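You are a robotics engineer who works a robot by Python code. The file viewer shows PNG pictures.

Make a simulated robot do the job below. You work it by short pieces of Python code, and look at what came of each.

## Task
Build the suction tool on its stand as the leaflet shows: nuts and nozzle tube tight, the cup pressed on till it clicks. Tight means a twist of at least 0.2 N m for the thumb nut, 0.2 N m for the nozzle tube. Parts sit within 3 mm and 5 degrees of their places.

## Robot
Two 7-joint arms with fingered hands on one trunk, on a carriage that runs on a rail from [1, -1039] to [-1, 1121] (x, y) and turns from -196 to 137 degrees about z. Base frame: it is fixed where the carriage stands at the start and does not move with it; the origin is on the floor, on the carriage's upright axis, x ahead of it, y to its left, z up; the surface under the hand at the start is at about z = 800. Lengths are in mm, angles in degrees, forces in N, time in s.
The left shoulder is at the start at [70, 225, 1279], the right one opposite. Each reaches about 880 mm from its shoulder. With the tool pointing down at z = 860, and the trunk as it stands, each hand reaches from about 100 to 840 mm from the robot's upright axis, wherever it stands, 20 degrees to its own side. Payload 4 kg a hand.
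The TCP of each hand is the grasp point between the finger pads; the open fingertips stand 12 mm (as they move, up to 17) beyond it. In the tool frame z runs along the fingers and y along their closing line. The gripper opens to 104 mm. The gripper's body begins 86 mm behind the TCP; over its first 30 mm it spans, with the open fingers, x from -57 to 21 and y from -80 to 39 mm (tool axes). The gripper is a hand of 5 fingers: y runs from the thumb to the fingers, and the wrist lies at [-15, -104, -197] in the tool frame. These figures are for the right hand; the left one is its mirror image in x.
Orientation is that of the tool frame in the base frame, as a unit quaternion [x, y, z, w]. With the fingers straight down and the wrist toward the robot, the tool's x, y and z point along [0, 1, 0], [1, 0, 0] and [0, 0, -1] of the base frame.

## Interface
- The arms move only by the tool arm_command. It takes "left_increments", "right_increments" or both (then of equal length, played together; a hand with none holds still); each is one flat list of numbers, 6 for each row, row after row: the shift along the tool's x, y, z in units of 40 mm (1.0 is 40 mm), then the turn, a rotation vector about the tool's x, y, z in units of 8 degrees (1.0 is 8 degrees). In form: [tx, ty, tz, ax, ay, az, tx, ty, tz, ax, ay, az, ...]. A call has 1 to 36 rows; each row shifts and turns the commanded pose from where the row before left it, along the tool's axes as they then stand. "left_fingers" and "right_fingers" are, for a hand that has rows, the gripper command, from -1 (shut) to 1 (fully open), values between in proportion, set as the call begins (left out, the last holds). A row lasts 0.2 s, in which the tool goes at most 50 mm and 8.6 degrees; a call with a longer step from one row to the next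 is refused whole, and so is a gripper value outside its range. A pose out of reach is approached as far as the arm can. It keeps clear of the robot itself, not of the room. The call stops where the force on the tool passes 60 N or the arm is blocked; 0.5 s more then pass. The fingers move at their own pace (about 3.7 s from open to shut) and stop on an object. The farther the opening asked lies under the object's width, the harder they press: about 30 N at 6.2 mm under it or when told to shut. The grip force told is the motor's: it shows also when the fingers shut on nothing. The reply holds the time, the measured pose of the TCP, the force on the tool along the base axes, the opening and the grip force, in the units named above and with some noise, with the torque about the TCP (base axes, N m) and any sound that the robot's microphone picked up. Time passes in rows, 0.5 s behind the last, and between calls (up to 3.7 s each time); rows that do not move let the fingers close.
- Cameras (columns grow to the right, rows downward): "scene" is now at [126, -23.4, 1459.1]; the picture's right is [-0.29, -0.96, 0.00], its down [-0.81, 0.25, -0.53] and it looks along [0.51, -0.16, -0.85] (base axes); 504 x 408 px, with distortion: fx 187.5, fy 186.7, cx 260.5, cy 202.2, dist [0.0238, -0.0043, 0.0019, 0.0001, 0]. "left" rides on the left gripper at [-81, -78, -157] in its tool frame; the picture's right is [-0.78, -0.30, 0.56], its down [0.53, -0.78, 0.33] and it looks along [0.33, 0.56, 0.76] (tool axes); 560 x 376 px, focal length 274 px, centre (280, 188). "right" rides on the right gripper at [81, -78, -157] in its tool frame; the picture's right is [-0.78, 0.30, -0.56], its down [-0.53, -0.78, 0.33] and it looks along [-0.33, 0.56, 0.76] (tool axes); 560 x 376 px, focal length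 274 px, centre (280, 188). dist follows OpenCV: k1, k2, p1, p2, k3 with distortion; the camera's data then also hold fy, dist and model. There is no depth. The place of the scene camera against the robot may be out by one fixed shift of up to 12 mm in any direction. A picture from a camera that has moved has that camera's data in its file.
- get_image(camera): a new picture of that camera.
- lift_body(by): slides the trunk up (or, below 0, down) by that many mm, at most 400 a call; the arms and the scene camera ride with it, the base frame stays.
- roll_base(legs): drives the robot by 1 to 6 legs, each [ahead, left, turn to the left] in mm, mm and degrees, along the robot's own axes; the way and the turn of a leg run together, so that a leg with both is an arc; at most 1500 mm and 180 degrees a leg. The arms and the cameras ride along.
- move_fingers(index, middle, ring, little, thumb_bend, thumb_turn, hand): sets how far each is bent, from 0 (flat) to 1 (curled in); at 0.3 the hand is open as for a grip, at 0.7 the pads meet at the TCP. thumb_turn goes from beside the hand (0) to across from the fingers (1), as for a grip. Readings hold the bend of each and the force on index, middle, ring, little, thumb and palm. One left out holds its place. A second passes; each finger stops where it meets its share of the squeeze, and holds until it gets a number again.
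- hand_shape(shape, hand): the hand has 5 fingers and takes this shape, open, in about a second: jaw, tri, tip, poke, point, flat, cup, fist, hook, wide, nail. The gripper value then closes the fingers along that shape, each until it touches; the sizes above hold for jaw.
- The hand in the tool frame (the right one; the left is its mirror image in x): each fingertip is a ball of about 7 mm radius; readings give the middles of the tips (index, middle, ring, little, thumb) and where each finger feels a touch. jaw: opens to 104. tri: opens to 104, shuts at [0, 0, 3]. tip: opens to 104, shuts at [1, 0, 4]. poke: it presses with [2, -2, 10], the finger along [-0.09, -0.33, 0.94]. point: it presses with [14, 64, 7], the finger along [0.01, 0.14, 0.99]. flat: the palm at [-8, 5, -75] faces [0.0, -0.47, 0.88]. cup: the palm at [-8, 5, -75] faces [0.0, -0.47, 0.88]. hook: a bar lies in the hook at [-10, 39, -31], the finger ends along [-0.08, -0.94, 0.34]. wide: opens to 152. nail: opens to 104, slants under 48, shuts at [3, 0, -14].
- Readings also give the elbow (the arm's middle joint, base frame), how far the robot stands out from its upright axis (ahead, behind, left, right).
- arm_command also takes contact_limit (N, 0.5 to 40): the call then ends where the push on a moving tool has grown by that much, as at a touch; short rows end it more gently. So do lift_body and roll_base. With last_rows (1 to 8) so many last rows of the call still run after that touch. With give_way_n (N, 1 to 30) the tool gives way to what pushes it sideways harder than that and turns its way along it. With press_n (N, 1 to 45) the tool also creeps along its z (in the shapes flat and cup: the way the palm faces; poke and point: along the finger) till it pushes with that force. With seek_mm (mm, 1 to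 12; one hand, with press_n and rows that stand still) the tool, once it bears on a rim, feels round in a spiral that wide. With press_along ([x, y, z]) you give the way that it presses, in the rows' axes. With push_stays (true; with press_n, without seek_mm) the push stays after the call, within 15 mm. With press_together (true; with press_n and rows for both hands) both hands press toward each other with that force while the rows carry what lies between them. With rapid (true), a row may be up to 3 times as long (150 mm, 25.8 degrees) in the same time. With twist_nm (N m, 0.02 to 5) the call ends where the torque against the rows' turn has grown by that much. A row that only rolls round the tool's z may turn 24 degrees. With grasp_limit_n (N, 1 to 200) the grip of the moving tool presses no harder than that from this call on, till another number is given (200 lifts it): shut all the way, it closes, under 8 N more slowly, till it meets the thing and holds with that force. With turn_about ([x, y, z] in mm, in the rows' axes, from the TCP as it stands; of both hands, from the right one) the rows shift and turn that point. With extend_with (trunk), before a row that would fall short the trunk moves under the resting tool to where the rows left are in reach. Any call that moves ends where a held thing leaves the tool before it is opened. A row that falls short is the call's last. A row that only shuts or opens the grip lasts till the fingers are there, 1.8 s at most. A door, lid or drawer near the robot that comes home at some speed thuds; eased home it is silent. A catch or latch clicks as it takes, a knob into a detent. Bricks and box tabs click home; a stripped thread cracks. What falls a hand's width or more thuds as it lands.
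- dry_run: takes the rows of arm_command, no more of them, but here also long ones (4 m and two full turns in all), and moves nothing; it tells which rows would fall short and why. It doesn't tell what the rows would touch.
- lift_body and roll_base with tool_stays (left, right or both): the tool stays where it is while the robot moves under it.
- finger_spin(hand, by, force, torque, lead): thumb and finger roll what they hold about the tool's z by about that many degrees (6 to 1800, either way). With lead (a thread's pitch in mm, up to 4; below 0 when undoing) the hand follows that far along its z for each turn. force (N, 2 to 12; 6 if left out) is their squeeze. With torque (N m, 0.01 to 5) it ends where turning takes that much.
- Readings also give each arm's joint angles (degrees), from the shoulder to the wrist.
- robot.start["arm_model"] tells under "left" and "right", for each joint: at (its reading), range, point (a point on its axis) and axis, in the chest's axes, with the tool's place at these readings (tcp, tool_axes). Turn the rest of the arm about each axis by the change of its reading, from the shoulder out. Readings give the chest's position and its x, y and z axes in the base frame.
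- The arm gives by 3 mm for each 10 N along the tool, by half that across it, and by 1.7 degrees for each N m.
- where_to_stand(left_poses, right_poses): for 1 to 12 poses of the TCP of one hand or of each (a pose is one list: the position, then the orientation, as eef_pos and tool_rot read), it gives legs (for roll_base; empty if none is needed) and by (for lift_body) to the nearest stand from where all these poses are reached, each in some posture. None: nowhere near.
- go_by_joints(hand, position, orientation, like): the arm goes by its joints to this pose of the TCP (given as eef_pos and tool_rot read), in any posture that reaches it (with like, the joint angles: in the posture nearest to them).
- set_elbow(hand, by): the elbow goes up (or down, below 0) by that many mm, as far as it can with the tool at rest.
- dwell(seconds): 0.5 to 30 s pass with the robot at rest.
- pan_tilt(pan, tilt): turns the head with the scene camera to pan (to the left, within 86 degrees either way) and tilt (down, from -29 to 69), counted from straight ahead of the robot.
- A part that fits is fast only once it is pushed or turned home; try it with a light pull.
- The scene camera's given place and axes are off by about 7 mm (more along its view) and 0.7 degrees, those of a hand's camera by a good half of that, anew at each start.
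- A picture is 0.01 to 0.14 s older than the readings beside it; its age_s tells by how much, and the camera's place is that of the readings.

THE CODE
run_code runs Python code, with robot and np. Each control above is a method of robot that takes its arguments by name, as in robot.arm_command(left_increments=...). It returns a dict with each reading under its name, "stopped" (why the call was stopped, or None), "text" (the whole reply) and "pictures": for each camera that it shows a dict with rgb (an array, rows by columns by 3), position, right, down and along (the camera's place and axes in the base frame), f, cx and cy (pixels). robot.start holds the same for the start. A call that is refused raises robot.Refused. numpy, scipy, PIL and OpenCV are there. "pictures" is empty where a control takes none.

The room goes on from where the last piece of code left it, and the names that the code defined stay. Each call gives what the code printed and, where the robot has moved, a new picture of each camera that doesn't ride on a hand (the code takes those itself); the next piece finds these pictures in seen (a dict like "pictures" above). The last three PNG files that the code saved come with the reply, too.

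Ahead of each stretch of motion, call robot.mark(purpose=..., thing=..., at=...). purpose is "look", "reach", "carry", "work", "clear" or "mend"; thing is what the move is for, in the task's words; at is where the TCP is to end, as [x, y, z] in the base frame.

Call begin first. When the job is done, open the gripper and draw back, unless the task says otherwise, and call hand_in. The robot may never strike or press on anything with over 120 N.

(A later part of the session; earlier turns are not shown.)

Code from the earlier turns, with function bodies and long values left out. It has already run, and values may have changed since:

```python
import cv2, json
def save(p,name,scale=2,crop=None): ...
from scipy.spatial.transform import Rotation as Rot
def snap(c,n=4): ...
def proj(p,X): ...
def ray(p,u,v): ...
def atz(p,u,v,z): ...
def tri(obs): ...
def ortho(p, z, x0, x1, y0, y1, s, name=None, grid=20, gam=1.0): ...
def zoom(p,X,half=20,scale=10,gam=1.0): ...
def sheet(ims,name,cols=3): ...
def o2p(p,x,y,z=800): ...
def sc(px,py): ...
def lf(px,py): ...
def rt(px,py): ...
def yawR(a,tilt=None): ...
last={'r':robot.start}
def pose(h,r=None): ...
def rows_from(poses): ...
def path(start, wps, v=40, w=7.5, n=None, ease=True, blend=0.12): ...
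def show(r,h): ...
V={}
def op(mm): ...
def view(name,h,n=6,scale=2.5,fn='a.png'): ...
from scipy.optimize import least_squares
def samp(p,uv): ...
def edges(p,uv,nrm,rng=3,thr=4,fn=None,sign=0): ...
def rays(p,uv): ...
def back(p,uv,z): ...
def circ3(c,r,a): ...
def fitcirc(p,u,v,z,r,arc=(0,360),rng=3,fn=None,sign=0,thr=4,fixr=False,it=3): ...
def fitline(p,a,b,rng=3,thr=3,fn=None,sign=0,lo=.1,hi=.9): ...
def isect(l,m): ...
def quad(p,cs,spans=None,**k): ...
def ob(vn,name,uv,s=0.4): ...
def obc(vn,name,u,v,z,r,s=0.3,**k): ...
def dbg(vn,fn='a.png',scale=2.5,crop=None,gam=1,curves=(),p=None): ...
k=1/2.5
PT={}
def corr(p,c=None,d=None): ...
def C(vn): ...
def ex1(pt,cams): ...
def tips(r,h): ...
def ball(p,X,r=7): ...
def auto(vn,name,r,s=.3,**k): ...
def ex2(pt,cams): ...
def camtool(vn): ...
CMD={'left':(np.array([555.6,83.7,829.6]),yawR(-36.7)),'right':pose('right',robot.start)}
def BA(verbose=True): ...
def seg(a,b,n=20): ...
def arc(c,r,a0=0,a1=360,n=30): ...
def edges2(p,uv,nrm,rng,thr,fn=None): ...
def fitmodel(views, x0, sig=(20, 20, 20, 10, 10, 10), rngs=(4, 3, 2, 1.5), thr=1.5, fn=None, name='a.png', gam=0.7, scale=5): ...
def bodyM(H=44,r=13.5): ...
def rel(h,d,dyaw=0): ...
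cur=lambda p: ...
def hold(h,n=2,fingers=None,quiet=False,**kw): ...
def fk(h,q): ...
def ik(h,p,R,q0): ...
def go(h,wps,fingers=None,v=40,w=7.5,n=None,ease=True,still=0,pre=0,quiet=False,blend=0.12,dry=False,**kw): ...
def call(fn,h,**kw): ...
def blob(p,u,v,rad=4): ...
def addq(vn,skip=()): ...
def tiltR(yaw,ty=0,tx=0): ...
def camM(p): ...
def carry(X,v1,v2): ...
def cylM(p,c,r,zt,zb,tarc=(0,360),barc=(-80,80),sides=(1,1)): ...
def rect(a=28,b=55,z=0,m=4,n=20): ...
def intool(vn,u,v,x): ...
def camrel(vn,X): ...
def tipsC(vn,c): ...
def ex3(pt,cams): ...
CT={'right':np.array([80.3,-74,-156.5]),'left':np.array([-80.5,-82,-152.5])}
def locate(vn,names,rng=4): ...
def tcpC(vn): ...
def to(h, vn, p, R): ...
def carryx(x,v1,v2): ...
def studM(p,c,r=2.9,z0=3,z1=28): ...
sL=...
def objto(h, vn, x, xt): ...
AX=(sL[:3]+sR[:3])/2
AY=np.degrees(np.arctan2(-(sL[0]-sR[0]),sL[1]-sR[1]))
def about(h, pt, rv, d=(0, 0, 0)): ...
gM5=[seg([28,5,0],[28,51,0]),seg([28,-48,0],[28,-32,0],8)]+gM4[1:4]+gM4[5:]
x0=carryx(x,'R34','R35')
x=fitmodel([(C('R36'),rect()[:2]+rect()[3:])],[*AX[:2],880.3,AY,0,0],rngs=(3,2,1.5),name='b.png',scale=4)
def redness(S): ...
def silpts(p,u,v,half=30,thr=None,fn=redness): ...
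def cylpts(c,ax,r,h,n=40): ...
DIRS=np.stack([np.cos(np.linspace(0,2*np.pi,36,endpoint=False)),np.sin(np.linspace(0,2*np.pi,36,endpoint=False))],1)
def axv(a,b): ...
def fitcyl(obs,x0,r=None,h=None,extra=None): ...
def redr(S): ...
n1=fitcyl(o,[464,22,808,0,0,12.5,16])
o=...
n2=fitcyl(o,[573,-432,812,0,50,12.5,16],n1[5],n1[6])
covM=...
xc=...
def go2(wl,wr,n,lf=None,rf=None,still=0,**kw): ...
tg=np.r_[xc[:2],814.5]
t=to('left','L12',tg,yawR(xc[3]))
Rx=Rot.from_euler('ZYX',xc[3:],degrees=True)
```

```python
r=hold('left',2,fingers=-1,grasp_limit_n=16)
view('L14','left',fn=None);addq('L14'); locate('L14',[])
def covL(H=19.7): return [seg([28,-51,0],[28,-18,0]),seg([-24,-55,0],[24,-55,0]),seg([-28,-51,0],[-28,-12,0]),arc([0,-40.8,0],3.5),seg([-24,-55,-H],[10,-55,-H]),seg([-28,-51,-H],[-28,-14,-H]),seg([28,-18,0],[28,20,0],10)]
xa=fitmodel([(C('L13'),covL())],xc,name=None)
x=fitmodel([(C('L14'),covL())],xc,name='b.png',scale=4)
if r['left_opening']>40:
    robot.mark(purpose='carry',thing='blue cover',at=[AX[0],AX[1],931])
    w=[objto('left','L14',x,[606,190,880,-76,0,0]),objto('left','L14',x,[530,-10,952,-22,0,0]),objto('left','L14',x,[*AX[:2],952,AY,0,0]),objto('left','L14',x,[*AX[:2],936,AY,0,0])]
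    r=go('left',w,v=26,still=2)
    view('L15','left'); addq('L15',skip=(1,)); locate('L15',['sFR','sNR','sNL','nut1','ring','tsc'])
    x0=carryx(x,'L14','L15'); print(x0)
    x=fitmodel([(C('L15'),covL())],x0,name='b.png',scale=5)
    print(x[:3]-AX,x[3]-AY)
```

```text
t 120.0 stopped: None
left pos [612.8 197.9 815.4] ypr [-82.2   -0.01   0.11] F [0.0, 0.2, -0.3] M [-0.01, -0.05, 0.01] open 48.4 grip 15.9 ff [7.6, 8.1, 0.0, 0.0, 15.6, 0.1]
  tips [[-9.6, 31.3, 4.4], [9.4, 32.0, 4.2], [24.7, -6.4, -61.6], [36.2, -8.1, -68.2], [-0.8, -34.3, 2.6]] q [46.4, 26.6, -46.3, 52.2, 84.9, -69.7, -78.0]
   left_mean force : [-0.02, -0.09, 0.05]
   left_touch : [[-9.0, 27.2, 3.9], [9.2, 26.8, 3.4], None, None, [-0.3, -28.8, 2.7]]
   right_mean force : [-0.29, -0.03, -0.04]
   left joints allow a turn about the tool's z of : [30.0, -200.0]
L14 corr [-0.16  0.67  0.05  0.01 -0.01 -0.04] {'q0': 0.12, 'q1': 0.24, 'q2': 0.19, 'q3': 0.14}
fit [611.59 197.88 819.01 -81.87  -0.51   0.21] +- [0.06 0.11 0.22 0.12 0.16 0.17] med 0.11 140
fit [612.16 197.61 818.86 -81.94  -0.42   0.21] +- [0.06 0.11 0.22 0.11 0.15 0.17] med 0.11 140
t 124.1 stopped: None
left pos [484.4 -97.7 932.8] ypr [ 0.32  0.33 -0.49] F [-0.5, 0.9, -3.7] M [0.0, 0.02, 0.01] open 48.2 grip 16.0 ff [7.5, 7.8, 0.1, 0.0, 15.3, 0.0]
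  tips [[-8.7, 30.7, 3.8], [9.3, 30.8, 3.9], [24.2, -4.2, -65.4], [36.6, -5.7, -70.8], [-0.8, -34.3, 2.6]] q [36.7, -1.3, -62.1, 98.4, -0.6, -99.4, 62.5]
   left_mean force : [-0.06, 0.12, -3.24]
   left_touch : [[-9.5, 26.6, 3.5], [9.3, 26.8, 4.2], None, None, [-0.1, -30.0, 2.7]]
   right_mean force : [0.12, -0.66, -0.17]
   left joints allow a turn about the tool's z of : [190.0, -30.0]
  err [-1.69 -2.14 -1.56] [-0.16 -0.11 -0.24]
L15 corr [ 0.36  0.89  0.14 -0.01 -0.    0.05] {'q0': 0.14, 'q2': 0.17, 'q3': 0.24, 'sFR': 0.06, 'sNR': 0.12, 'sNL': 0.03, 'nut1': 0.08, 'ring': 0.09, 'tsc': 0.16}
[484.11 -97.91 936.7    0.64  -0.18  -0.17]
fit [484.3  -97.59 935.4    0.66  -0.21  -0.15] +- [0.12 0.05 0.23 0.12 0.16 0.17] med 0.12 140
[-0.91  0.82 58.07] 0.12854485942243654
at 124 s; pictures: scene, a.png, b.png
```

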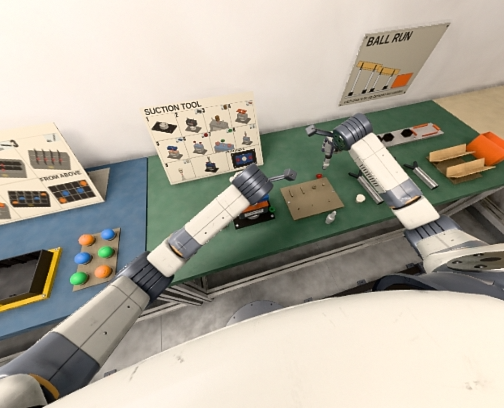

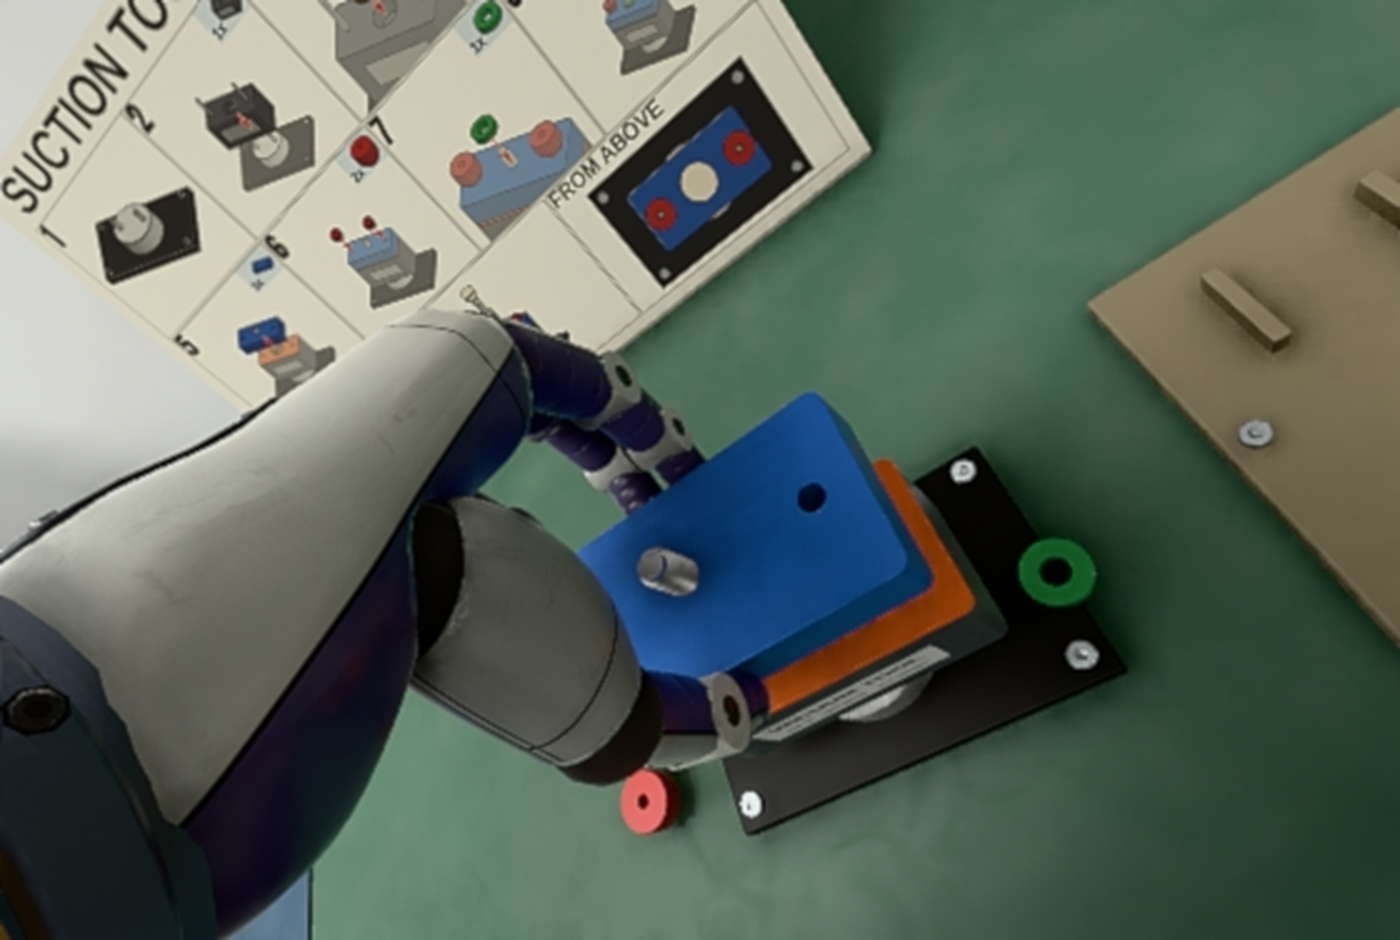

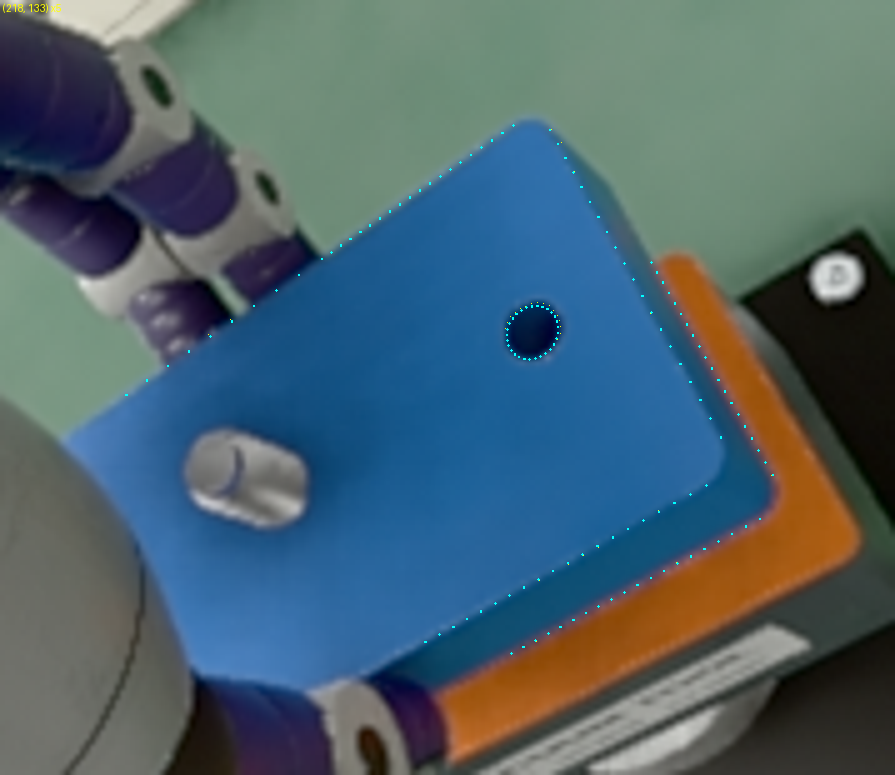

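```python
w=[objto('left','L15',x,[AX[0]+.2,AX[1]+.1,933,AY,0,0]),objto('left','L15',x,[AX[0]+.2,AX[1]+.1,898,AY,0,0])]
r=go('left',w,v=3.5,contact_limit=7,blend=0)
view('L16','left',fn=None); addq('L16',skip=(1,)); locate('L16',['sFR','sNR','sNL','nut1','ring','tsc'])
x0=carryx(x,'L15','L16'); print(x0)
x=fitmodel([(C('L16'),covL())],x0,name='b.png',scale=5)
print(x[:3]-AX,x[3]-AY)
```

```text
t 126.9 stopped: None
left pos [486.5 -98.1 896. ] ypr [ 0.4   0.73 -0.24] F [-0.3, 0.5, -1.1] M [0.03, -0.04, 0.01] open 48.2 grip 16.1 ff [7.4, 7.7, 0.1, 0.1, 15.6, 0.0]
  tips [[-8.7, 30.7, 3.8], [9.3, 30.8, 3.9], [24.2, -4.2, -65.4], [36.6, -5.7, -70.8], [-0.8, -34.3, 2.6]] q [34.4, -0.6, -63.1, 94.7, -1.9, -94.4, 63.4]
   left_touch : [[-9.3, 26.8, 3.5], [8.9, 27.0, 4.3], None, None, [-0.3, -29.5, 3.0]]
   left joints allow a turn about the tool's z of : [180.0, -20.0]
  err [-0.68 -1.83 -0.96] [-0.07  0.09 -0.03]
L16 corr [-0.1   0.61  0.26 -0.   -0.02  0.01] {'q0': 0.12, 'q2': 0.08, 'q3': 0.17, 'sFR': 0.1, 'sNR': 0.31, 'sNL': 0.07, 'nut1': 0.05, 'ring': 0.11, 'tsc': 0.25}
[485.78 -97.1  899.35   0.61   0.35  -0.1 ]
fit [486.28 -97.03 898.26   0.44  -0.68   0.08] +- [0.11 0.05 0.24 0.12 0.17 0.19] med 0.11 140
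[ 1.07  1.39 20.93] -0.08415756342742359
at 127 s; pictures: scene, b.png
```

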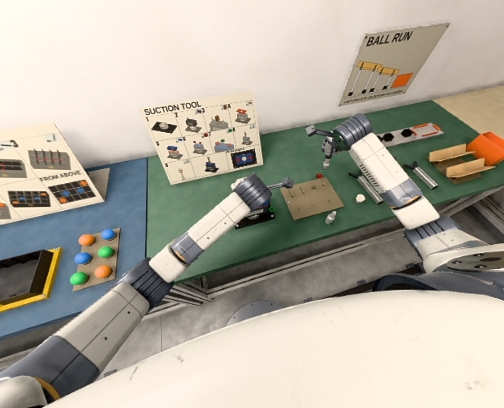

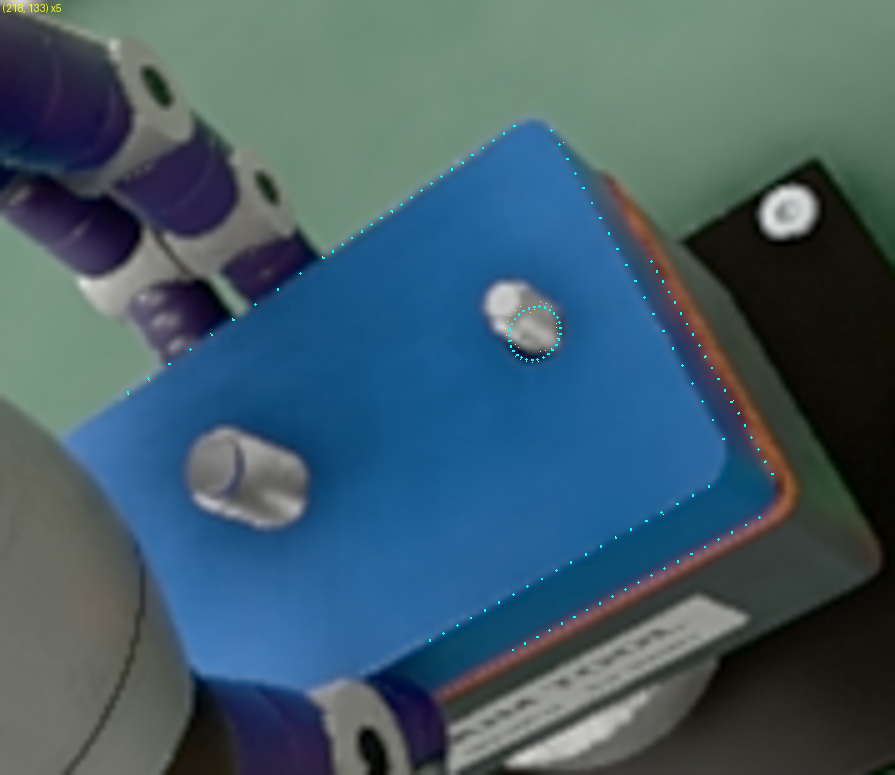

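```python
r=go('left',[rel('left',[-.5,-.8,-2.5])],n=2,ease=False,contact_limit=6,still=2)
robot.mark(purpose='clear',thing='blue cover',at=[486,-98,945])
r=go('left',[rel('left',[0,0,52])],fingers=op(76),pre=1,v=30)
view('L17','left',fn=None); addq('L17'); locate('L17',['sFR','sNR','sNL','ring','tsc'])
xcv=fitmodel([(C('L17'),[seg([28,-51,0],[28,51,0]),seg([-24,-55,0],[24,-55,0]),seg([-28,-51,0],[-28,20,0]),seg([5,55,0],[24,55,0],10)])],[*AX[:2],900,AY,0,0],sig=(9,9,9,3,.2,.2),name='b.png',scale=5); print(xcv[:3]-AX)
sheet([zoom(V['R29'],(22,22),22,12,.6),zoom(V['L8'],(407,44),22,12,.6),zoom(V['R17'],tuple(proj(C('R17'),PT['nut1'])[0]),22,12,.6),zoom(V['L6'],(214,328),22,12,.6),zoom(V['R37'],(224,248),22,12,.6),zoom(V['R7'],(434,157),22,12,.6)],'a.png')
```

```text
t 128.0 stopped: None
left pos [486.4 -98.  895.9] ypr [ 0.32  0.41 -0.24] F [0.4, 1.8, 4.8] M [0.02, -0.08, 0.02] open 48.2 grip 16.1 ff [7.5, 8.4, 0.0, 0.0, 15.8, 0.0]
  tips [[-8.7, 30.7, 3.8], [9.3, 30.8, 3.9], [24.2, -4.2, -65.4], [36.6, -5.7, -70.8], [-0.8, -34.3, 2.6]] q [34.3, -0.6, -63.3, 94.5, -2.3, -94.1, 63.5]
   left_mean force : [0.54, 1.48, 3.87]
   left_touch : [[-8.4, 26.9, 4.7], [9.1, 27.4, 3.9], None, None, [0.6, -28.6, 3.4]]
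   right_mean force : [-0.08, 0.01, -0.29]
   left joints allow a turn about the tool's z of : [180.0, -20.0]
  err [-0.28 -0.93  1.44] [-0.07 -0.24 -0.11]
t 131.0 stopped: None
left pos [484.2 -98.9 943.3] ypr [ 0.32  0.49 -0.16] F [-0.1, -0.2, 0.2] M [-0.02, 0.01, -0.02] open 78.2 grip 0.0 ff [0.0, 0.0, 0.0, 0.0, 0.0, 0.0]
  tips [[-8.7, 44.5, 3.3], [9.0, 44.4, 4.6], [24.9, -7.2, -56.4], [36.3, -8.1, -61.4], [0.4, -45.7, 2.8]] q [39.8, -0.9, -63.7, 98.9, 2.5, -101.1, 64.6]
   left joints allow a turn about the tool's z of : [200.0, -20.0]
  err [-2.48 -1.83 -3.16] [ 0.01 -0.15 -0.11]
L17 corr [ 0.38 -0.08 -0.27 -0.03 -0.02 -0.05] {'q0': 0.13, 'q1': 0.2, 'q2': 0.17, 'q3': 0.2, 'sFR': 0.15, 'sNR': 0.17, 'sNL': 0.15, 'ring': 0.14, 'tsc': 0.16}
fit [485.32 -97.76 899.02   0.23  -0.15  -0.22] +- [0.15 0.09 0.37 0.11 0.19 0.16] med 0.13 70
[ 0.11  0.65 21.7 ]
at 131 s; pictures: scene, b.png, a.png
```

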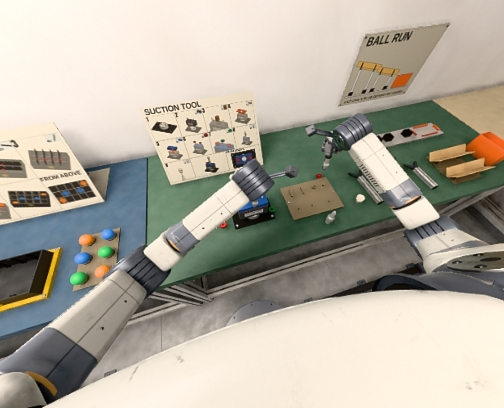

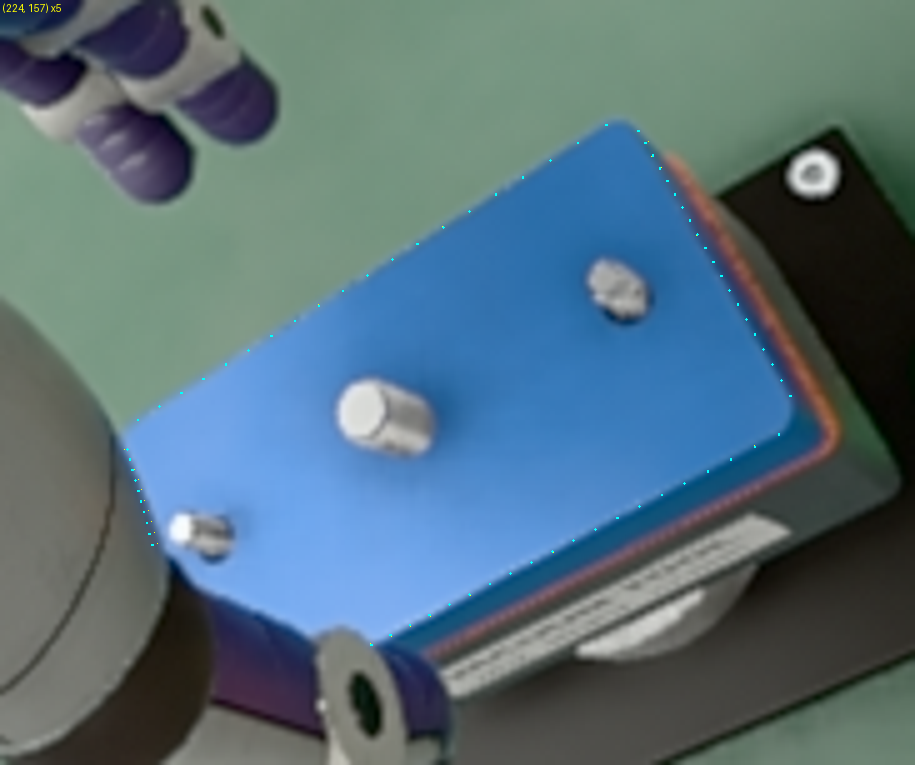

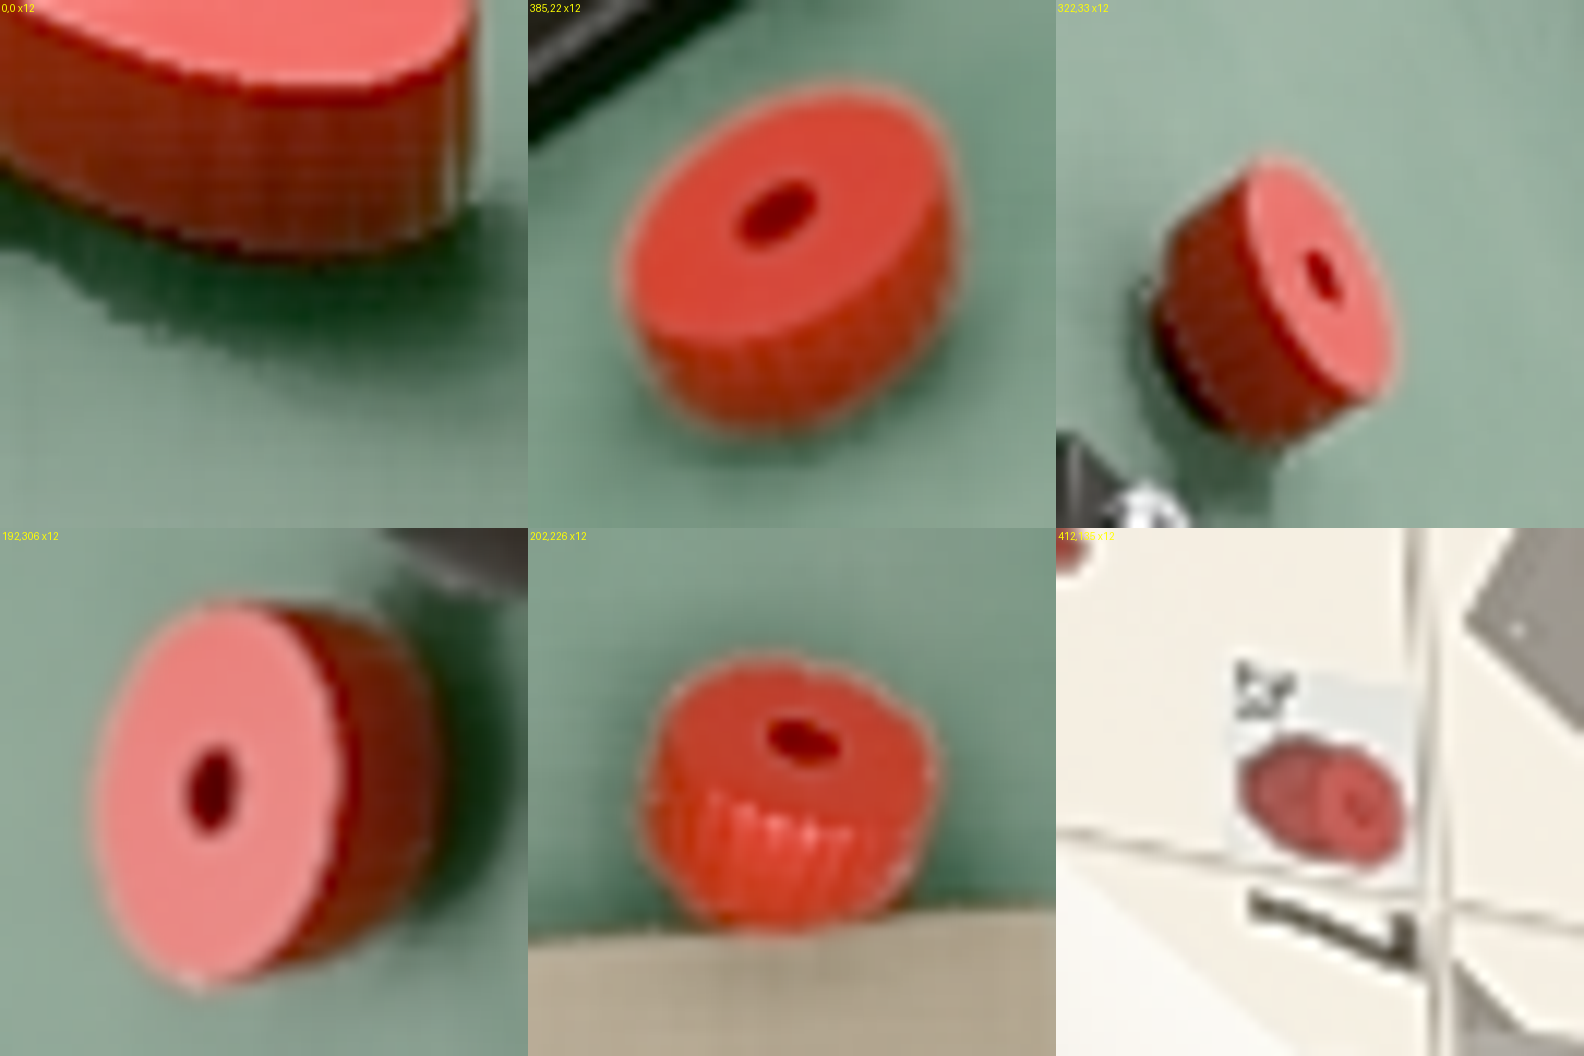

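```python
N1=PT['nut1']; Rn=yawR(-25); g=np.array([-.2,-1.3,3.7])
tg=np.r_[N1[:2],811.0]-Rn.apply(g); t=to('left','L17',tg,Rn); print(t[0])
robot.mark(purpose='reach',thing='near thumb nut',at=list(tg))
r=call('hand_shape','left',shape='tip')
r=go('left',[(t[0]+[3,-8,120],t[1]),(t[0]+[0,0,60],t[1]),(t[0]+[0,0,10],t[1])],fingers=op(40),v=30,still=1)
view('L18','left',fn=None); addq('L18',skip=(1,)); locate('L18',['sNL','sFL','nut1'])
print('tips - nut top',(tipsC('L18',CT['left'])-N1)[[0,4]])
dbg('L18','a.png',2.5,None,.8,[ball(C('L18'),X,6) for X in tipsC('L18',CT['left'])[[0,4]]])
```

```text
[467.79  23.81 818.14]
t 131.9 stopped: None
left pos [484.7 -99.4 943.4] ypr [ 0.32  0.41 -0.24] F [0.3, -0.1, -0.5] M [0.02, 0.02, 0.03] open 92.3 grip 0.1 ff [0.1, 0.0, 0.0, 0.0, 0.0, 0.1]
  tips [[-0.9, 58.1, 1.5], [8.9, -4.1, -42.9], [24.9, -7.2, -56.4], [36.3, -8.1, -61.4], [0.1, -59.6, 2.1]] q [39.8, -0.9, -63.6, 98.8, 2.5, -101.1, 64.6]
t 134.4 stopped: None
left pos [467.3  23.1 825. ] ypr [-24.91   0.03   0.16] F [-0.2, 0.0, -0.2] M [0.01, 0.02, 0.01] open 41.3 grip 0.0 ff [0.0, 0.0, 0.0, 0.0, 0.1, 0.1]
  tips [[-0.3, 27.3, 3.4], [9.5, -3.9, -47.1], [24.9, -7.2, -56.4], [36.3, -8.1, -61.4], [-0.1, -28.1, 3.2]] q [28.6, 26.7, -63.6, 106.6, 13.0, -67.0, 43.1]
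   left joints allow a turn about the tool's z of : [210.0, -90.0]
  err [-0.49 -0.71 -3.14] [ 0.1  -0.18 -0.02]
numpy/_core/fromnumeric.py:3860: RuntimeWarning: Mean of empty slice.
  return _methods._mean(a, axis=axis, dtype=dtype,
numpy/_core/_methods.py:144: RuntimeWarning: invalid value encountered in scalar divide
  ret = ret.dtype.type(ret / rcount)
Traceback (most recent call last):
  File "code62", line 7, in <module>
    view('L18','left',fn=None); addq('L18',skip=(1,)); locate('L18',['sNL','sFL','nut1'])
                                ~~~~^^^^^^^^^^^^^^^^^
  File "code24", line 4, in addq
    cs=quad(V[vn],cs,rng=3.5); cs=quad(V[vn],cs,rng=1.5)
  File "code7", line 52, in quad
    ls=[fitline(p,cs[i],cs[(i+1)%4],lo=spans[i][0],hi=spans[i][1],**k) for i in range(4)]
        ~~~~~~~^^^^^^^^^^^^^^^^^^^^^^^^^^^^^^^^^^^^^^^^^^^^^^^^^^^^^^^
  File "code7", line 44, in fitline
    s=least_squares(lambda q:o-q[0]-q[1]*s_,[np.median(o),0],loss='cauchy',f_scale=.3)
ValueError: Initial guess is outside of provided bounds
at 134 s; pictures: scene
```

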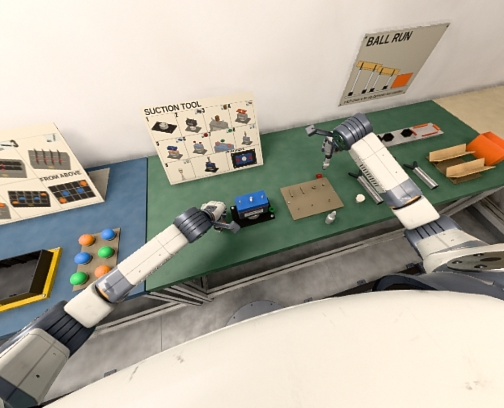

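```python
locate('L18',['sNL','sFL','nut1'])
print('tips - nut top',(tipsC('L18',CT['left'])-N1)[[0,4]])
dbg('L18','a.png',2.5,None,.8,[ball(C('L18'),X,6) for X in tipsC('L18',CT['left'])[[0,4]]])
```

```text
L18 corr [-0.53  0.52 -0.6   0.03  0.01 -0.06] {'sNL': 0.42, 'sFL': 0.15, 'nut1': 0.2}
tips - nut top [[ 27.48 -11.84   6.53]
 [-22.68  11.67   6.77]]
at 134 s; pictures: a.png
```

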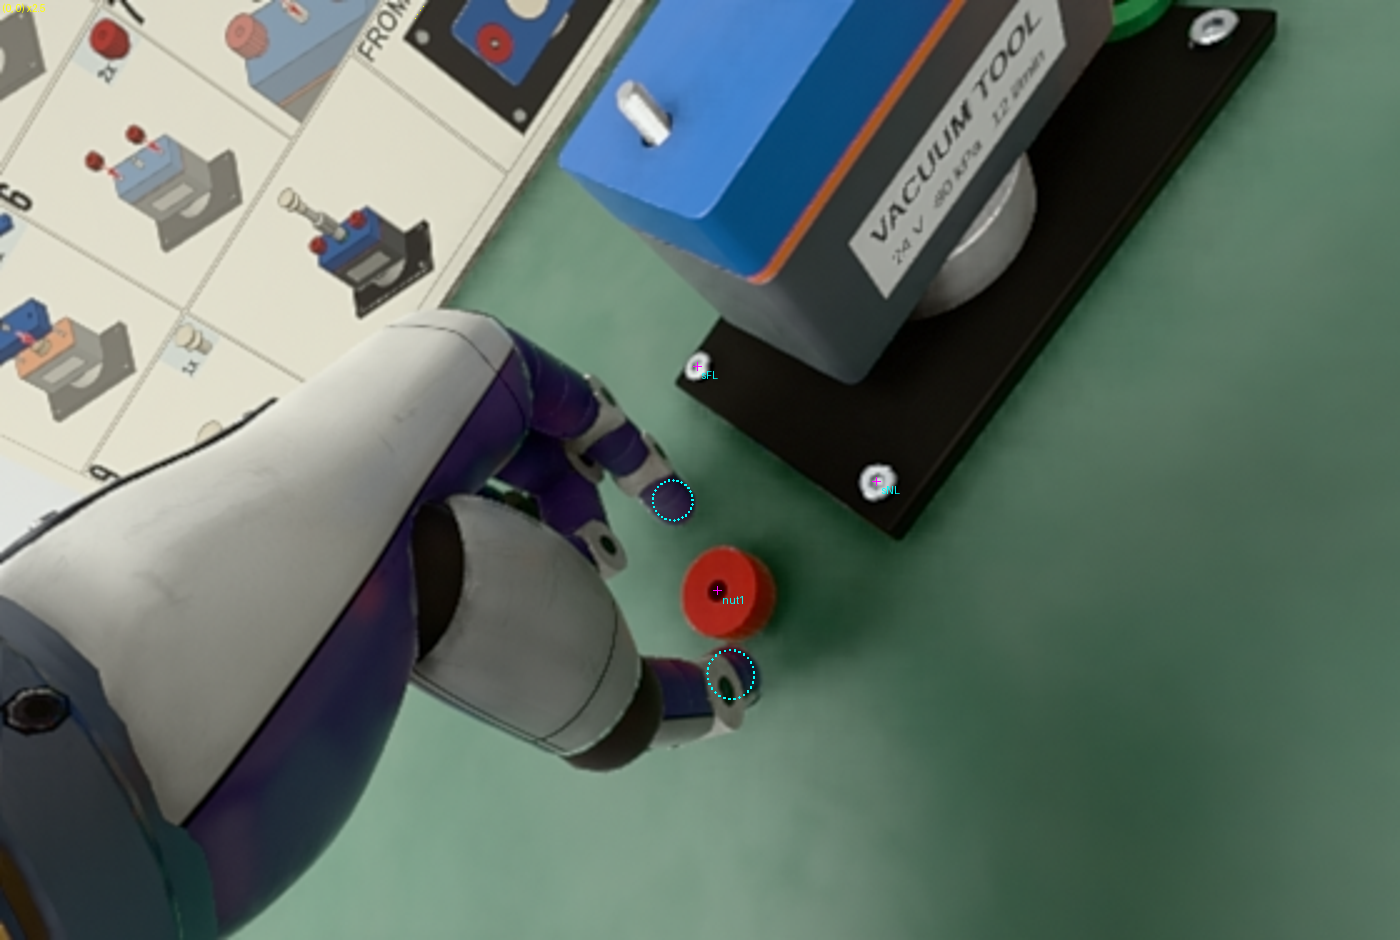

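```python
print('stud top',tri([(C('L18'),629*k,93*k),(C('L17'),224+181/5,157+531/5),(C('R35'),136+423/5,138+257/5),(C('R36'),121+287/4,162+203/4)]))
print('centre stud top',tri([(C('L17'),224+363/5,157+409/5),(C('L16'),218+214/5,133+467/5)]))
t=to('left','L18',tg,Rn)
r=go('left',[t],v=5)
r=hold('left',2,fingers=-1,grasp_limit_n=7)
view('L19','left',fn=None); locate('L19',['sNL','sFL','sNR'])
def nutM(a0=-180,a1=180): return [arc([0,0,0],3.15),arc([0,0,0],12.7,a0,a1,40)]
def nutfit(vn,x0,sig,name='b.png'):
    p=C(vn); d=p['position']-x0[:3]; a=np.degrees(np.arctan2(d[1],d[0]))
    return fitmodel([(p,nutM()+[arc([0,0,-10.7],12.7,a-60,a+60,14)])],np.r_[x0[:3],0,x0[4:]],sig=sig,rngs=(3,2,1.5),name=name,scale=9)
x=nutfit('L19',np.r_[N1,0,0,0],(5,5,.01,.01,1,1),'c.png')
print('tips - nut top',(tipsC('L19',CT['left'])-x[:3])[[0,4]])
if r['left_opening']>14:
    robot.mark(purpose='carry',thing='near thumb nut',at=[sL[0],sL[1],930])
    w=[objto('left','L19',x,[464,22,900,0,0,0]),objto('left','L19',x,[472,-8,945,0,0,0]),objto('left','L19',x,[*sL[:2],945,0,0,0]),objto('left','L19',x,[*sL[:2],931,0,0,0])]
    w=[(a,CMD['left'][1]) for a,b in w]
    r=go('left',w,v=18,still=2)
    view('L20','left'); locate('L20',['sNL','sFR','sNR','ring','tsc'])
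    X=carry(x[:3],'L19','L20'); print('carried',X-sL[:3])
    x=nutfit('L20',np.r_[X,0,0,0],(5,5,.1,.01,5,5)); print(x[:3]-sL[:3])
```

```text
stud top (array([484.67, -57.58, 910.51]), [array([-0.6, -1. ]), array([ 0.5, -0.3]), array([-0.5,  0.1]), array([-0.7, -0.1])])
centre stud top (array([483.73, -99.15, 917.98]), [array([-0. ,  0.1]), array([ 0. , -0.1])])
t 135.7 stopped: None
left pos [465.1  21.6 815. ] ypr [-24.91   0.1    0.06] F [-0.8, 0.7, 0.1] M [0.01, 0.05, 0.03] open 41.3 grip 0.1 ff [0.0, 0.1, 0.0, 0.1, 0.0, 0.0]
  tips [[-0.3, 27.3, 3.4], [9.5, -3.9, -47.1], [24.9, -7.2, -56.4], [36.3, -8.1, -61.4], [-0.1, -28.1, 3.2]] q [27.8, 26.6, -63.8, 105.5, 12.2, -65.5, 43.2]
   left joints allow a turn about the tool's z of : [210.0, -90.0]
  err [-1.1  -1.92 -2.08] [ 0.2  -0.12  0.07]
t 137.6 stopped: None
left pos [465.   21.5 814.7] ypr [-24.91   0.     0.  ] F [-0.7, 0.1, -0.2] M [-0.01, 0.02, -0.01] open 20.9 grip 7.0 ff [5.9, 0.0, 0.1, 0.0, 6.1, 0.0]
  tips [[-0.4, 17.7, 4.0], [8.3, -4.1, -55.0], [25.4, -7.2, -61.9], [35.7, -7.2, -66.7], [0.2, -17.9, 3.5]] q [27.7, 26.6, -63.8, 105.4, 12.1, -65.5, 43.2]
   left_mean force : [-0.15, -0.09, 0.31]
   left_touch : [[-0.8, 13.4, 3.8], None, None, None, [0.3, -12.1, 3.2]]
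   right_mean force : [0.0, 0.04, 0.04]
   left joints allow a turn about the tool's z of : [210.0, -90.0]
L19 corr [ 0.03  0.09  0.01  0.   -0.   -0.04] {'sNL': 0.11, 'sFL': 0.14}
fit [465.29  21.48 815.81   0.     1.82  -1.09] +- [0.04 0.05 0.01 0.01 0.41 0.56] med 0.13 84
tips - nut top [[ 15.94  -7.13  -5.51]
 [-16.09   8.41  -5.01]]
t 141.0 stopped: None
left pos [483.7 -57.  929. ] ypr [-24.91   0.1    0.06] F [0.2, -0.6, -0.8] M [-0.01, -0.03, -0.02] open 22.0 grip 6.5 ff [5.9, 0.0, 0.1, 0.0, 6.0, 0.0]
  tips [[-0.4, 17.7, 4.0], [9.1, -2.1, -57.9], [25.6, -4.0, -66.4], [36.7, -5.9, -69.6], [0.1, -17.2, 1.7]] q [39.3, 13.4, -62.3, 107.2, 17.2, -84.4, 43.8]
   left_mean force : [-0.16, -0.68, -0.22]
   left_touch : [[0.2, 13.4, 3.8], None, None, None, [0.7, -11.8, 3.3]]
   right_mean force : [0.13, 0.37, -0.22]
   left joints allow a turn about the tool's z of : [210.0, -50.0]
  err [-2.09 -1.49 -3.29] [ 0.2  -0.12  0.07]
L20 corr [ 0.03 -0.25 -0.53  0.    0.01 -0.05] {'sNL': 0.11, 'sNR': 0.03, 'ring': 0.09}
carried [-1.46 -0.31 53.28]
fit [483.82 -57.51 930.58   0.     3.2   -0.67] +- [0.08 0.06 0.1  0.01 0.47 0.71] med 0.14 84
[-1.02  0.07 53.26]
at 141 s; pictures: scene, c.png, a.png, b.png
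```

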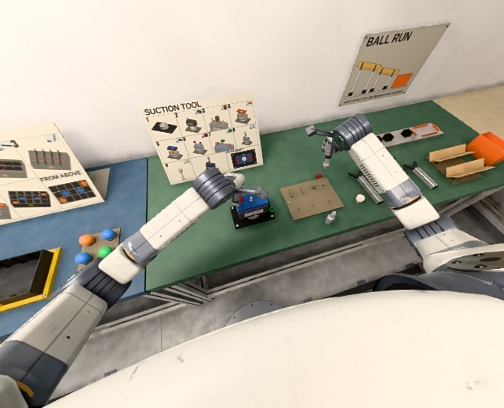

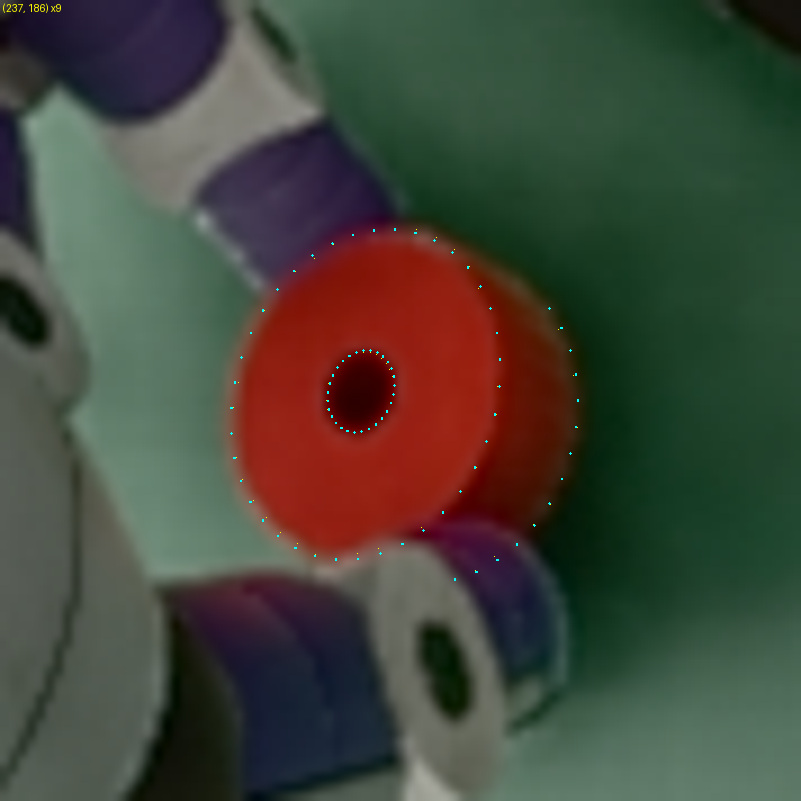

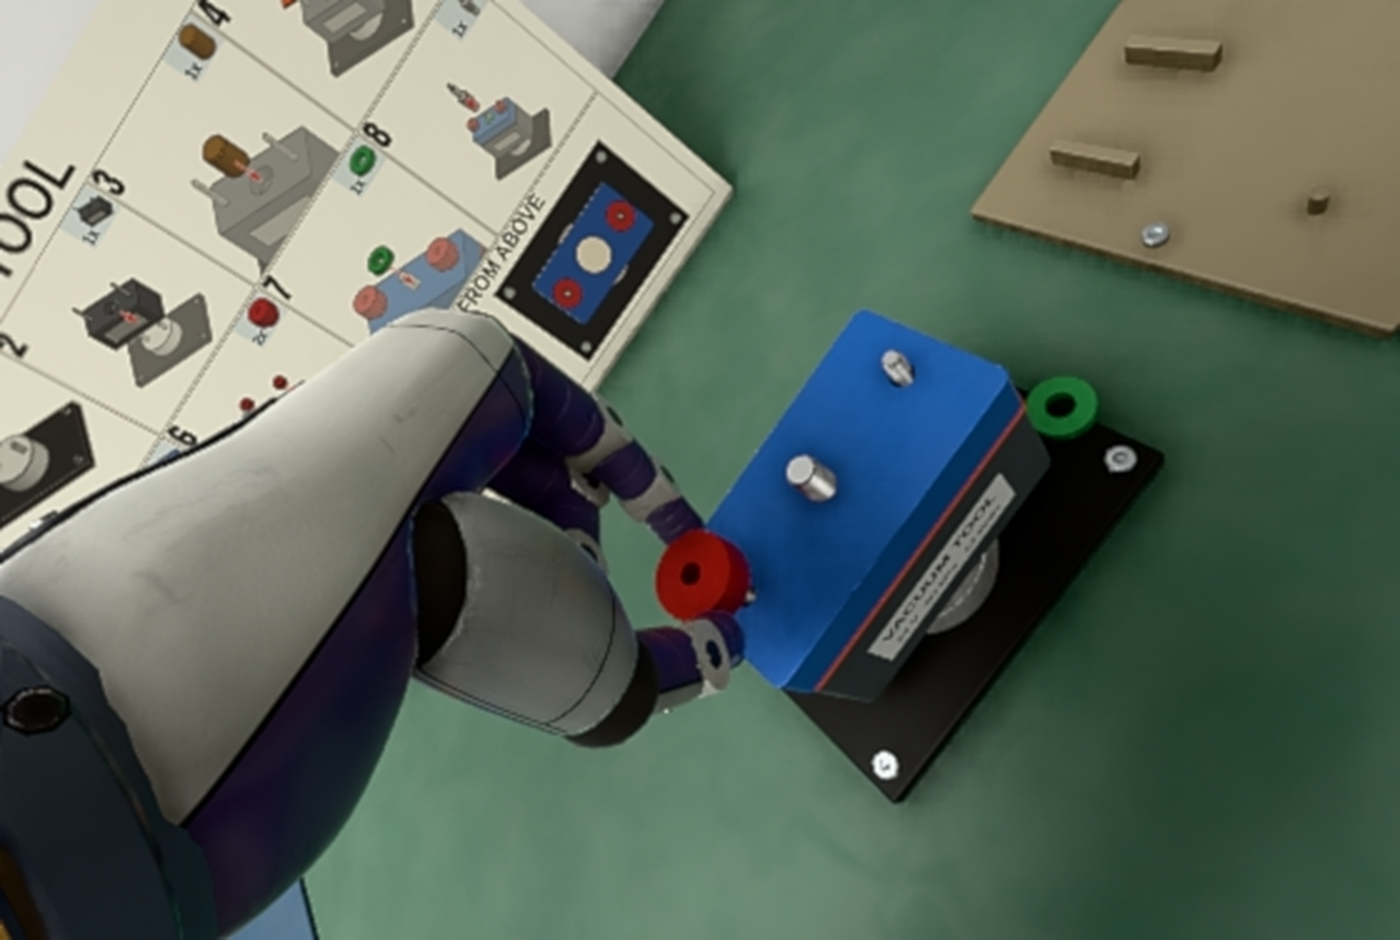

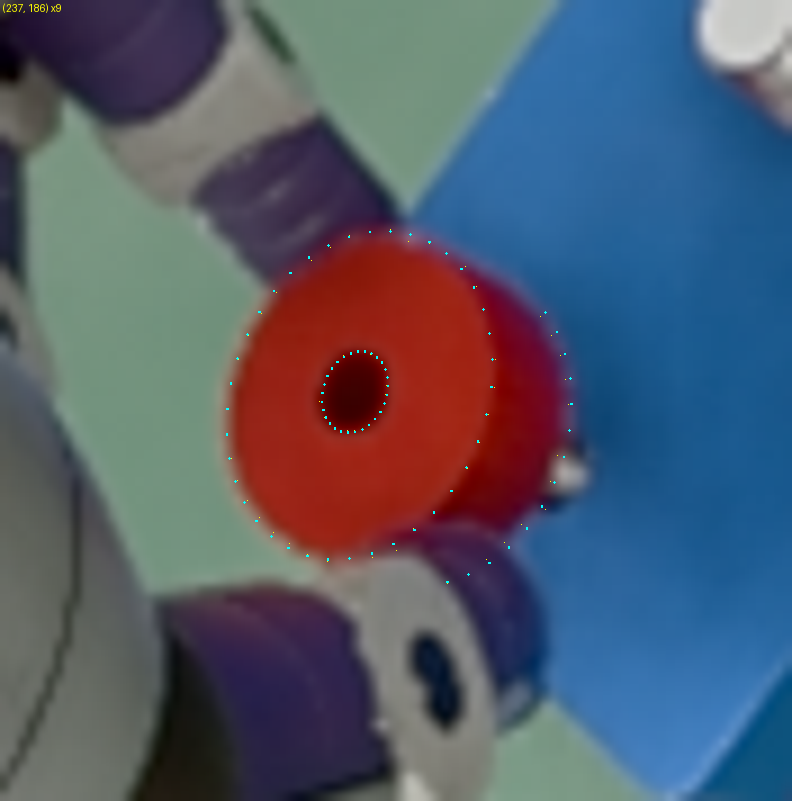

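```python
addq('L20'); locate('L20',['sNL','sNR','ring','tsc'])
x=nutfit('L20',x,(5,5,.1,.01,5,5),None); print(x[:3]-sL[:3])
d=sL[:3]-x[:3]
r=go('left',[rel('left',[d[0]+.1,d[1],-2])],n=2,ease=False,quiet=True)
robot.mark(purpose='work',thing='near thumb nut',at=[sL[0],sL[1],914])
r=hold('left',6,press_n=4)
view('L21','left',fn=None); addq('L21'); locate('L21',['sNL','sNR','ring','tsc'])
X=carry(x[:3],'L20','L21'); print('carried',X-sL[:3])
x=nutfit('L21',np.r_[X,0,0,0],(5,5,.1,.01,5,5)); print(x[:3]-sL[:3])
```

```text
L20 corr [ 0.11 -0.21 -0.57 -0.    0.02 -0.09] {'q0': 0.1, 'q1': 0.23, 'q2': 0.19, 'q3': 0.27, 'sNL': 0.04, 'sNR': 0.06, 'ring': 0.06}
fit [483.87 -57.55 930.55   0.     3.24  -0.91] +- [0.08 0.06 0.1  0.01 0.48 0.71] med 0.15 84
[-0.97  0.03 53.23]
t 143.4 stopped: None
left pos [485.  -57.  918.6] ypr [-24.91  -0.16   0.03] F [0.1, 0.6, 3.6] M [0.03, 0.05, 0.02] open 22.5 grip 7.0 ff [6.7, 0.0, 0.0, 0.0, 6.6, 0.0]
  tips [[-0.4, 17.7, 4.0], [9.1, -2.1, -57.9], [25.6, -4.0, -66.4], [36.7, -5.9, -69.6], [1.0, -18.4, 2.9]] q [38.5, 13.5, -62.7, 106.0, 16.3, -82.6, 43.8]
   left_mean force : [-0.22, 0.1, 0.34]
   left_touch : [[-0.2, 13.1, 3.7], None, None, None, [1.3, -12.0, 3.6]]
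   right_mean force : [-0.1, -0.31, 0.04]
   left joints allow a turn about the tool's z of : [210.0, -60.0]
L21 corr [ 0.09 -0.54  0.04 -0.01 -0.01 -0.11] {'q0': 0.11, 'q1': 0.23, 'q2': 0.19, 'q3': 0.22, 'sNL': 0.07, 'sNR': 0.09, 'ring': 0.06, 'tsc': 0.08}
carried [ 0.45 -0.16 42.8 ]
fit [485.36 -57.31 920.11  -0.     1.85  -1.62] +- [0.08 0.05 0.1  0.01 0.49 0.66] med 0.13 84
[ 0.53  0.27 42.79]
at 143 s; pictures: scene, b.png
```

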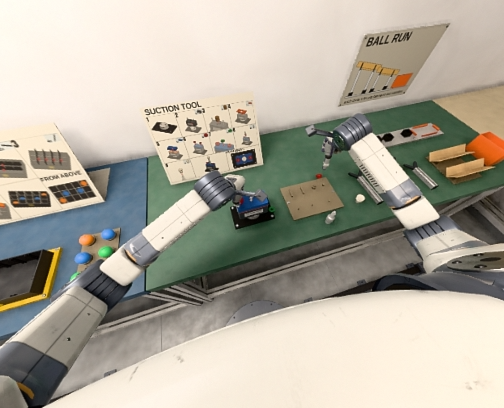

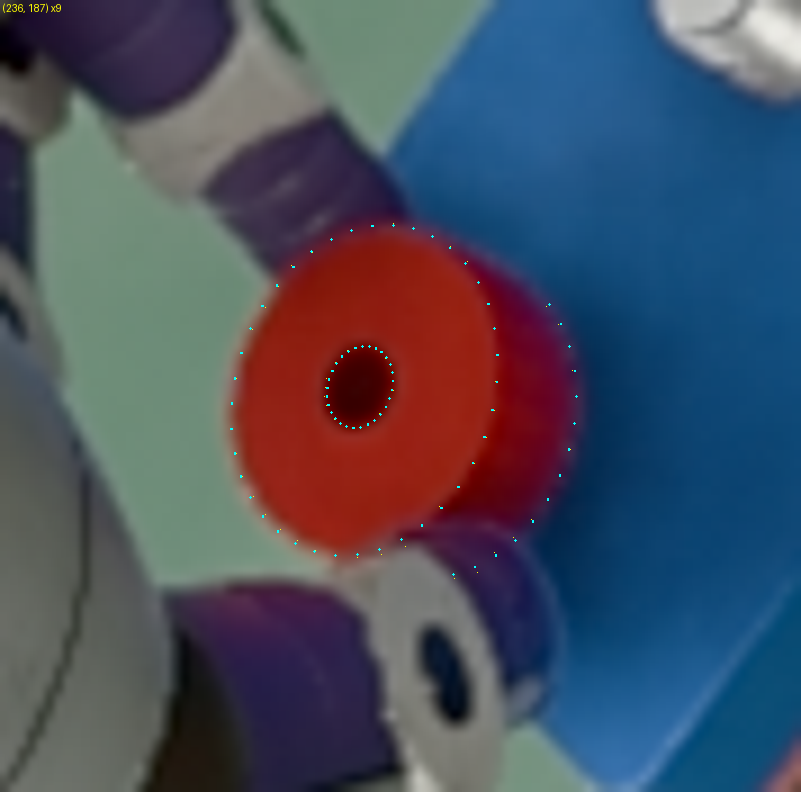

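```python
def nutz(vn,s,z0,rh=3.15):
    p=C(vn); uv,rr,c,e=fitcirc(p,*proj(p,[s[0],s[1],z0])[0],z0,rh,rng=4)
    d=ray(p,*uv); o=p['position']; t=((s[:2]-o[:2])@d[:2])/(d[:2]@d[:2]); X=o+t*d
    print('nut top',X,'off',X[:2]-s[:2],'r %.2f'%rr); return X[2]
z0=nutz('L21',sL,920)
r=call('finger_spin','left',by=360,force=6,torque=0.28,lead=1.25); CMD['left']=pose('left')
view('L22','left',fn=None); addq('L22'); locate('L22',['sNL','sNR','ring','tsc'])
z1=nutz('L22',sL,z0-1.2)
dbg('L22','a.png',6,(220,160,360,300),.7)
```

```text
nut top [484.8  -57.47 920.99] off [-0.04  0.11] r 3.14
t 167.8 stopped: None
left pos [485.6 -54.9 916.6] ypr [-24.91   0.1    0.06] F [-0.2, -1.0, 0.1] M [0.03, 0.0, 0.03] open 30.9 grip 0.0 ff [0.1, 0.1, 0.1, 0.0, 0.0, 0.0]
  tips [[0.0, 21.8, 3.5], [7.9, -2.9, -50.6], [25.3, -4.7, -58.1], [36.0, -7.2, -64.9], [0.3, -23.4, 2.5]] q [38.4, 13.6, -62.7, 105.8, 16.3, -82.4, 43.7]
   fingers rolled : 360.0
   strokes : 12
L22 corr [ 1.52  0.75  0.54 -0.02  0.03  0.08] {'q0': 0.09, 'q1': 0.2, 'q2': 0.25, 'q3': 0.27, 'sNL': 0.06, 'sNR': 0.1, 'ring': 0.07, 'tsc': 0.56}
nut top [484.72 -57.24 920.84] off [-0.12  0.34] r 3.10
at 168 s; pictures: scene, a.png
```

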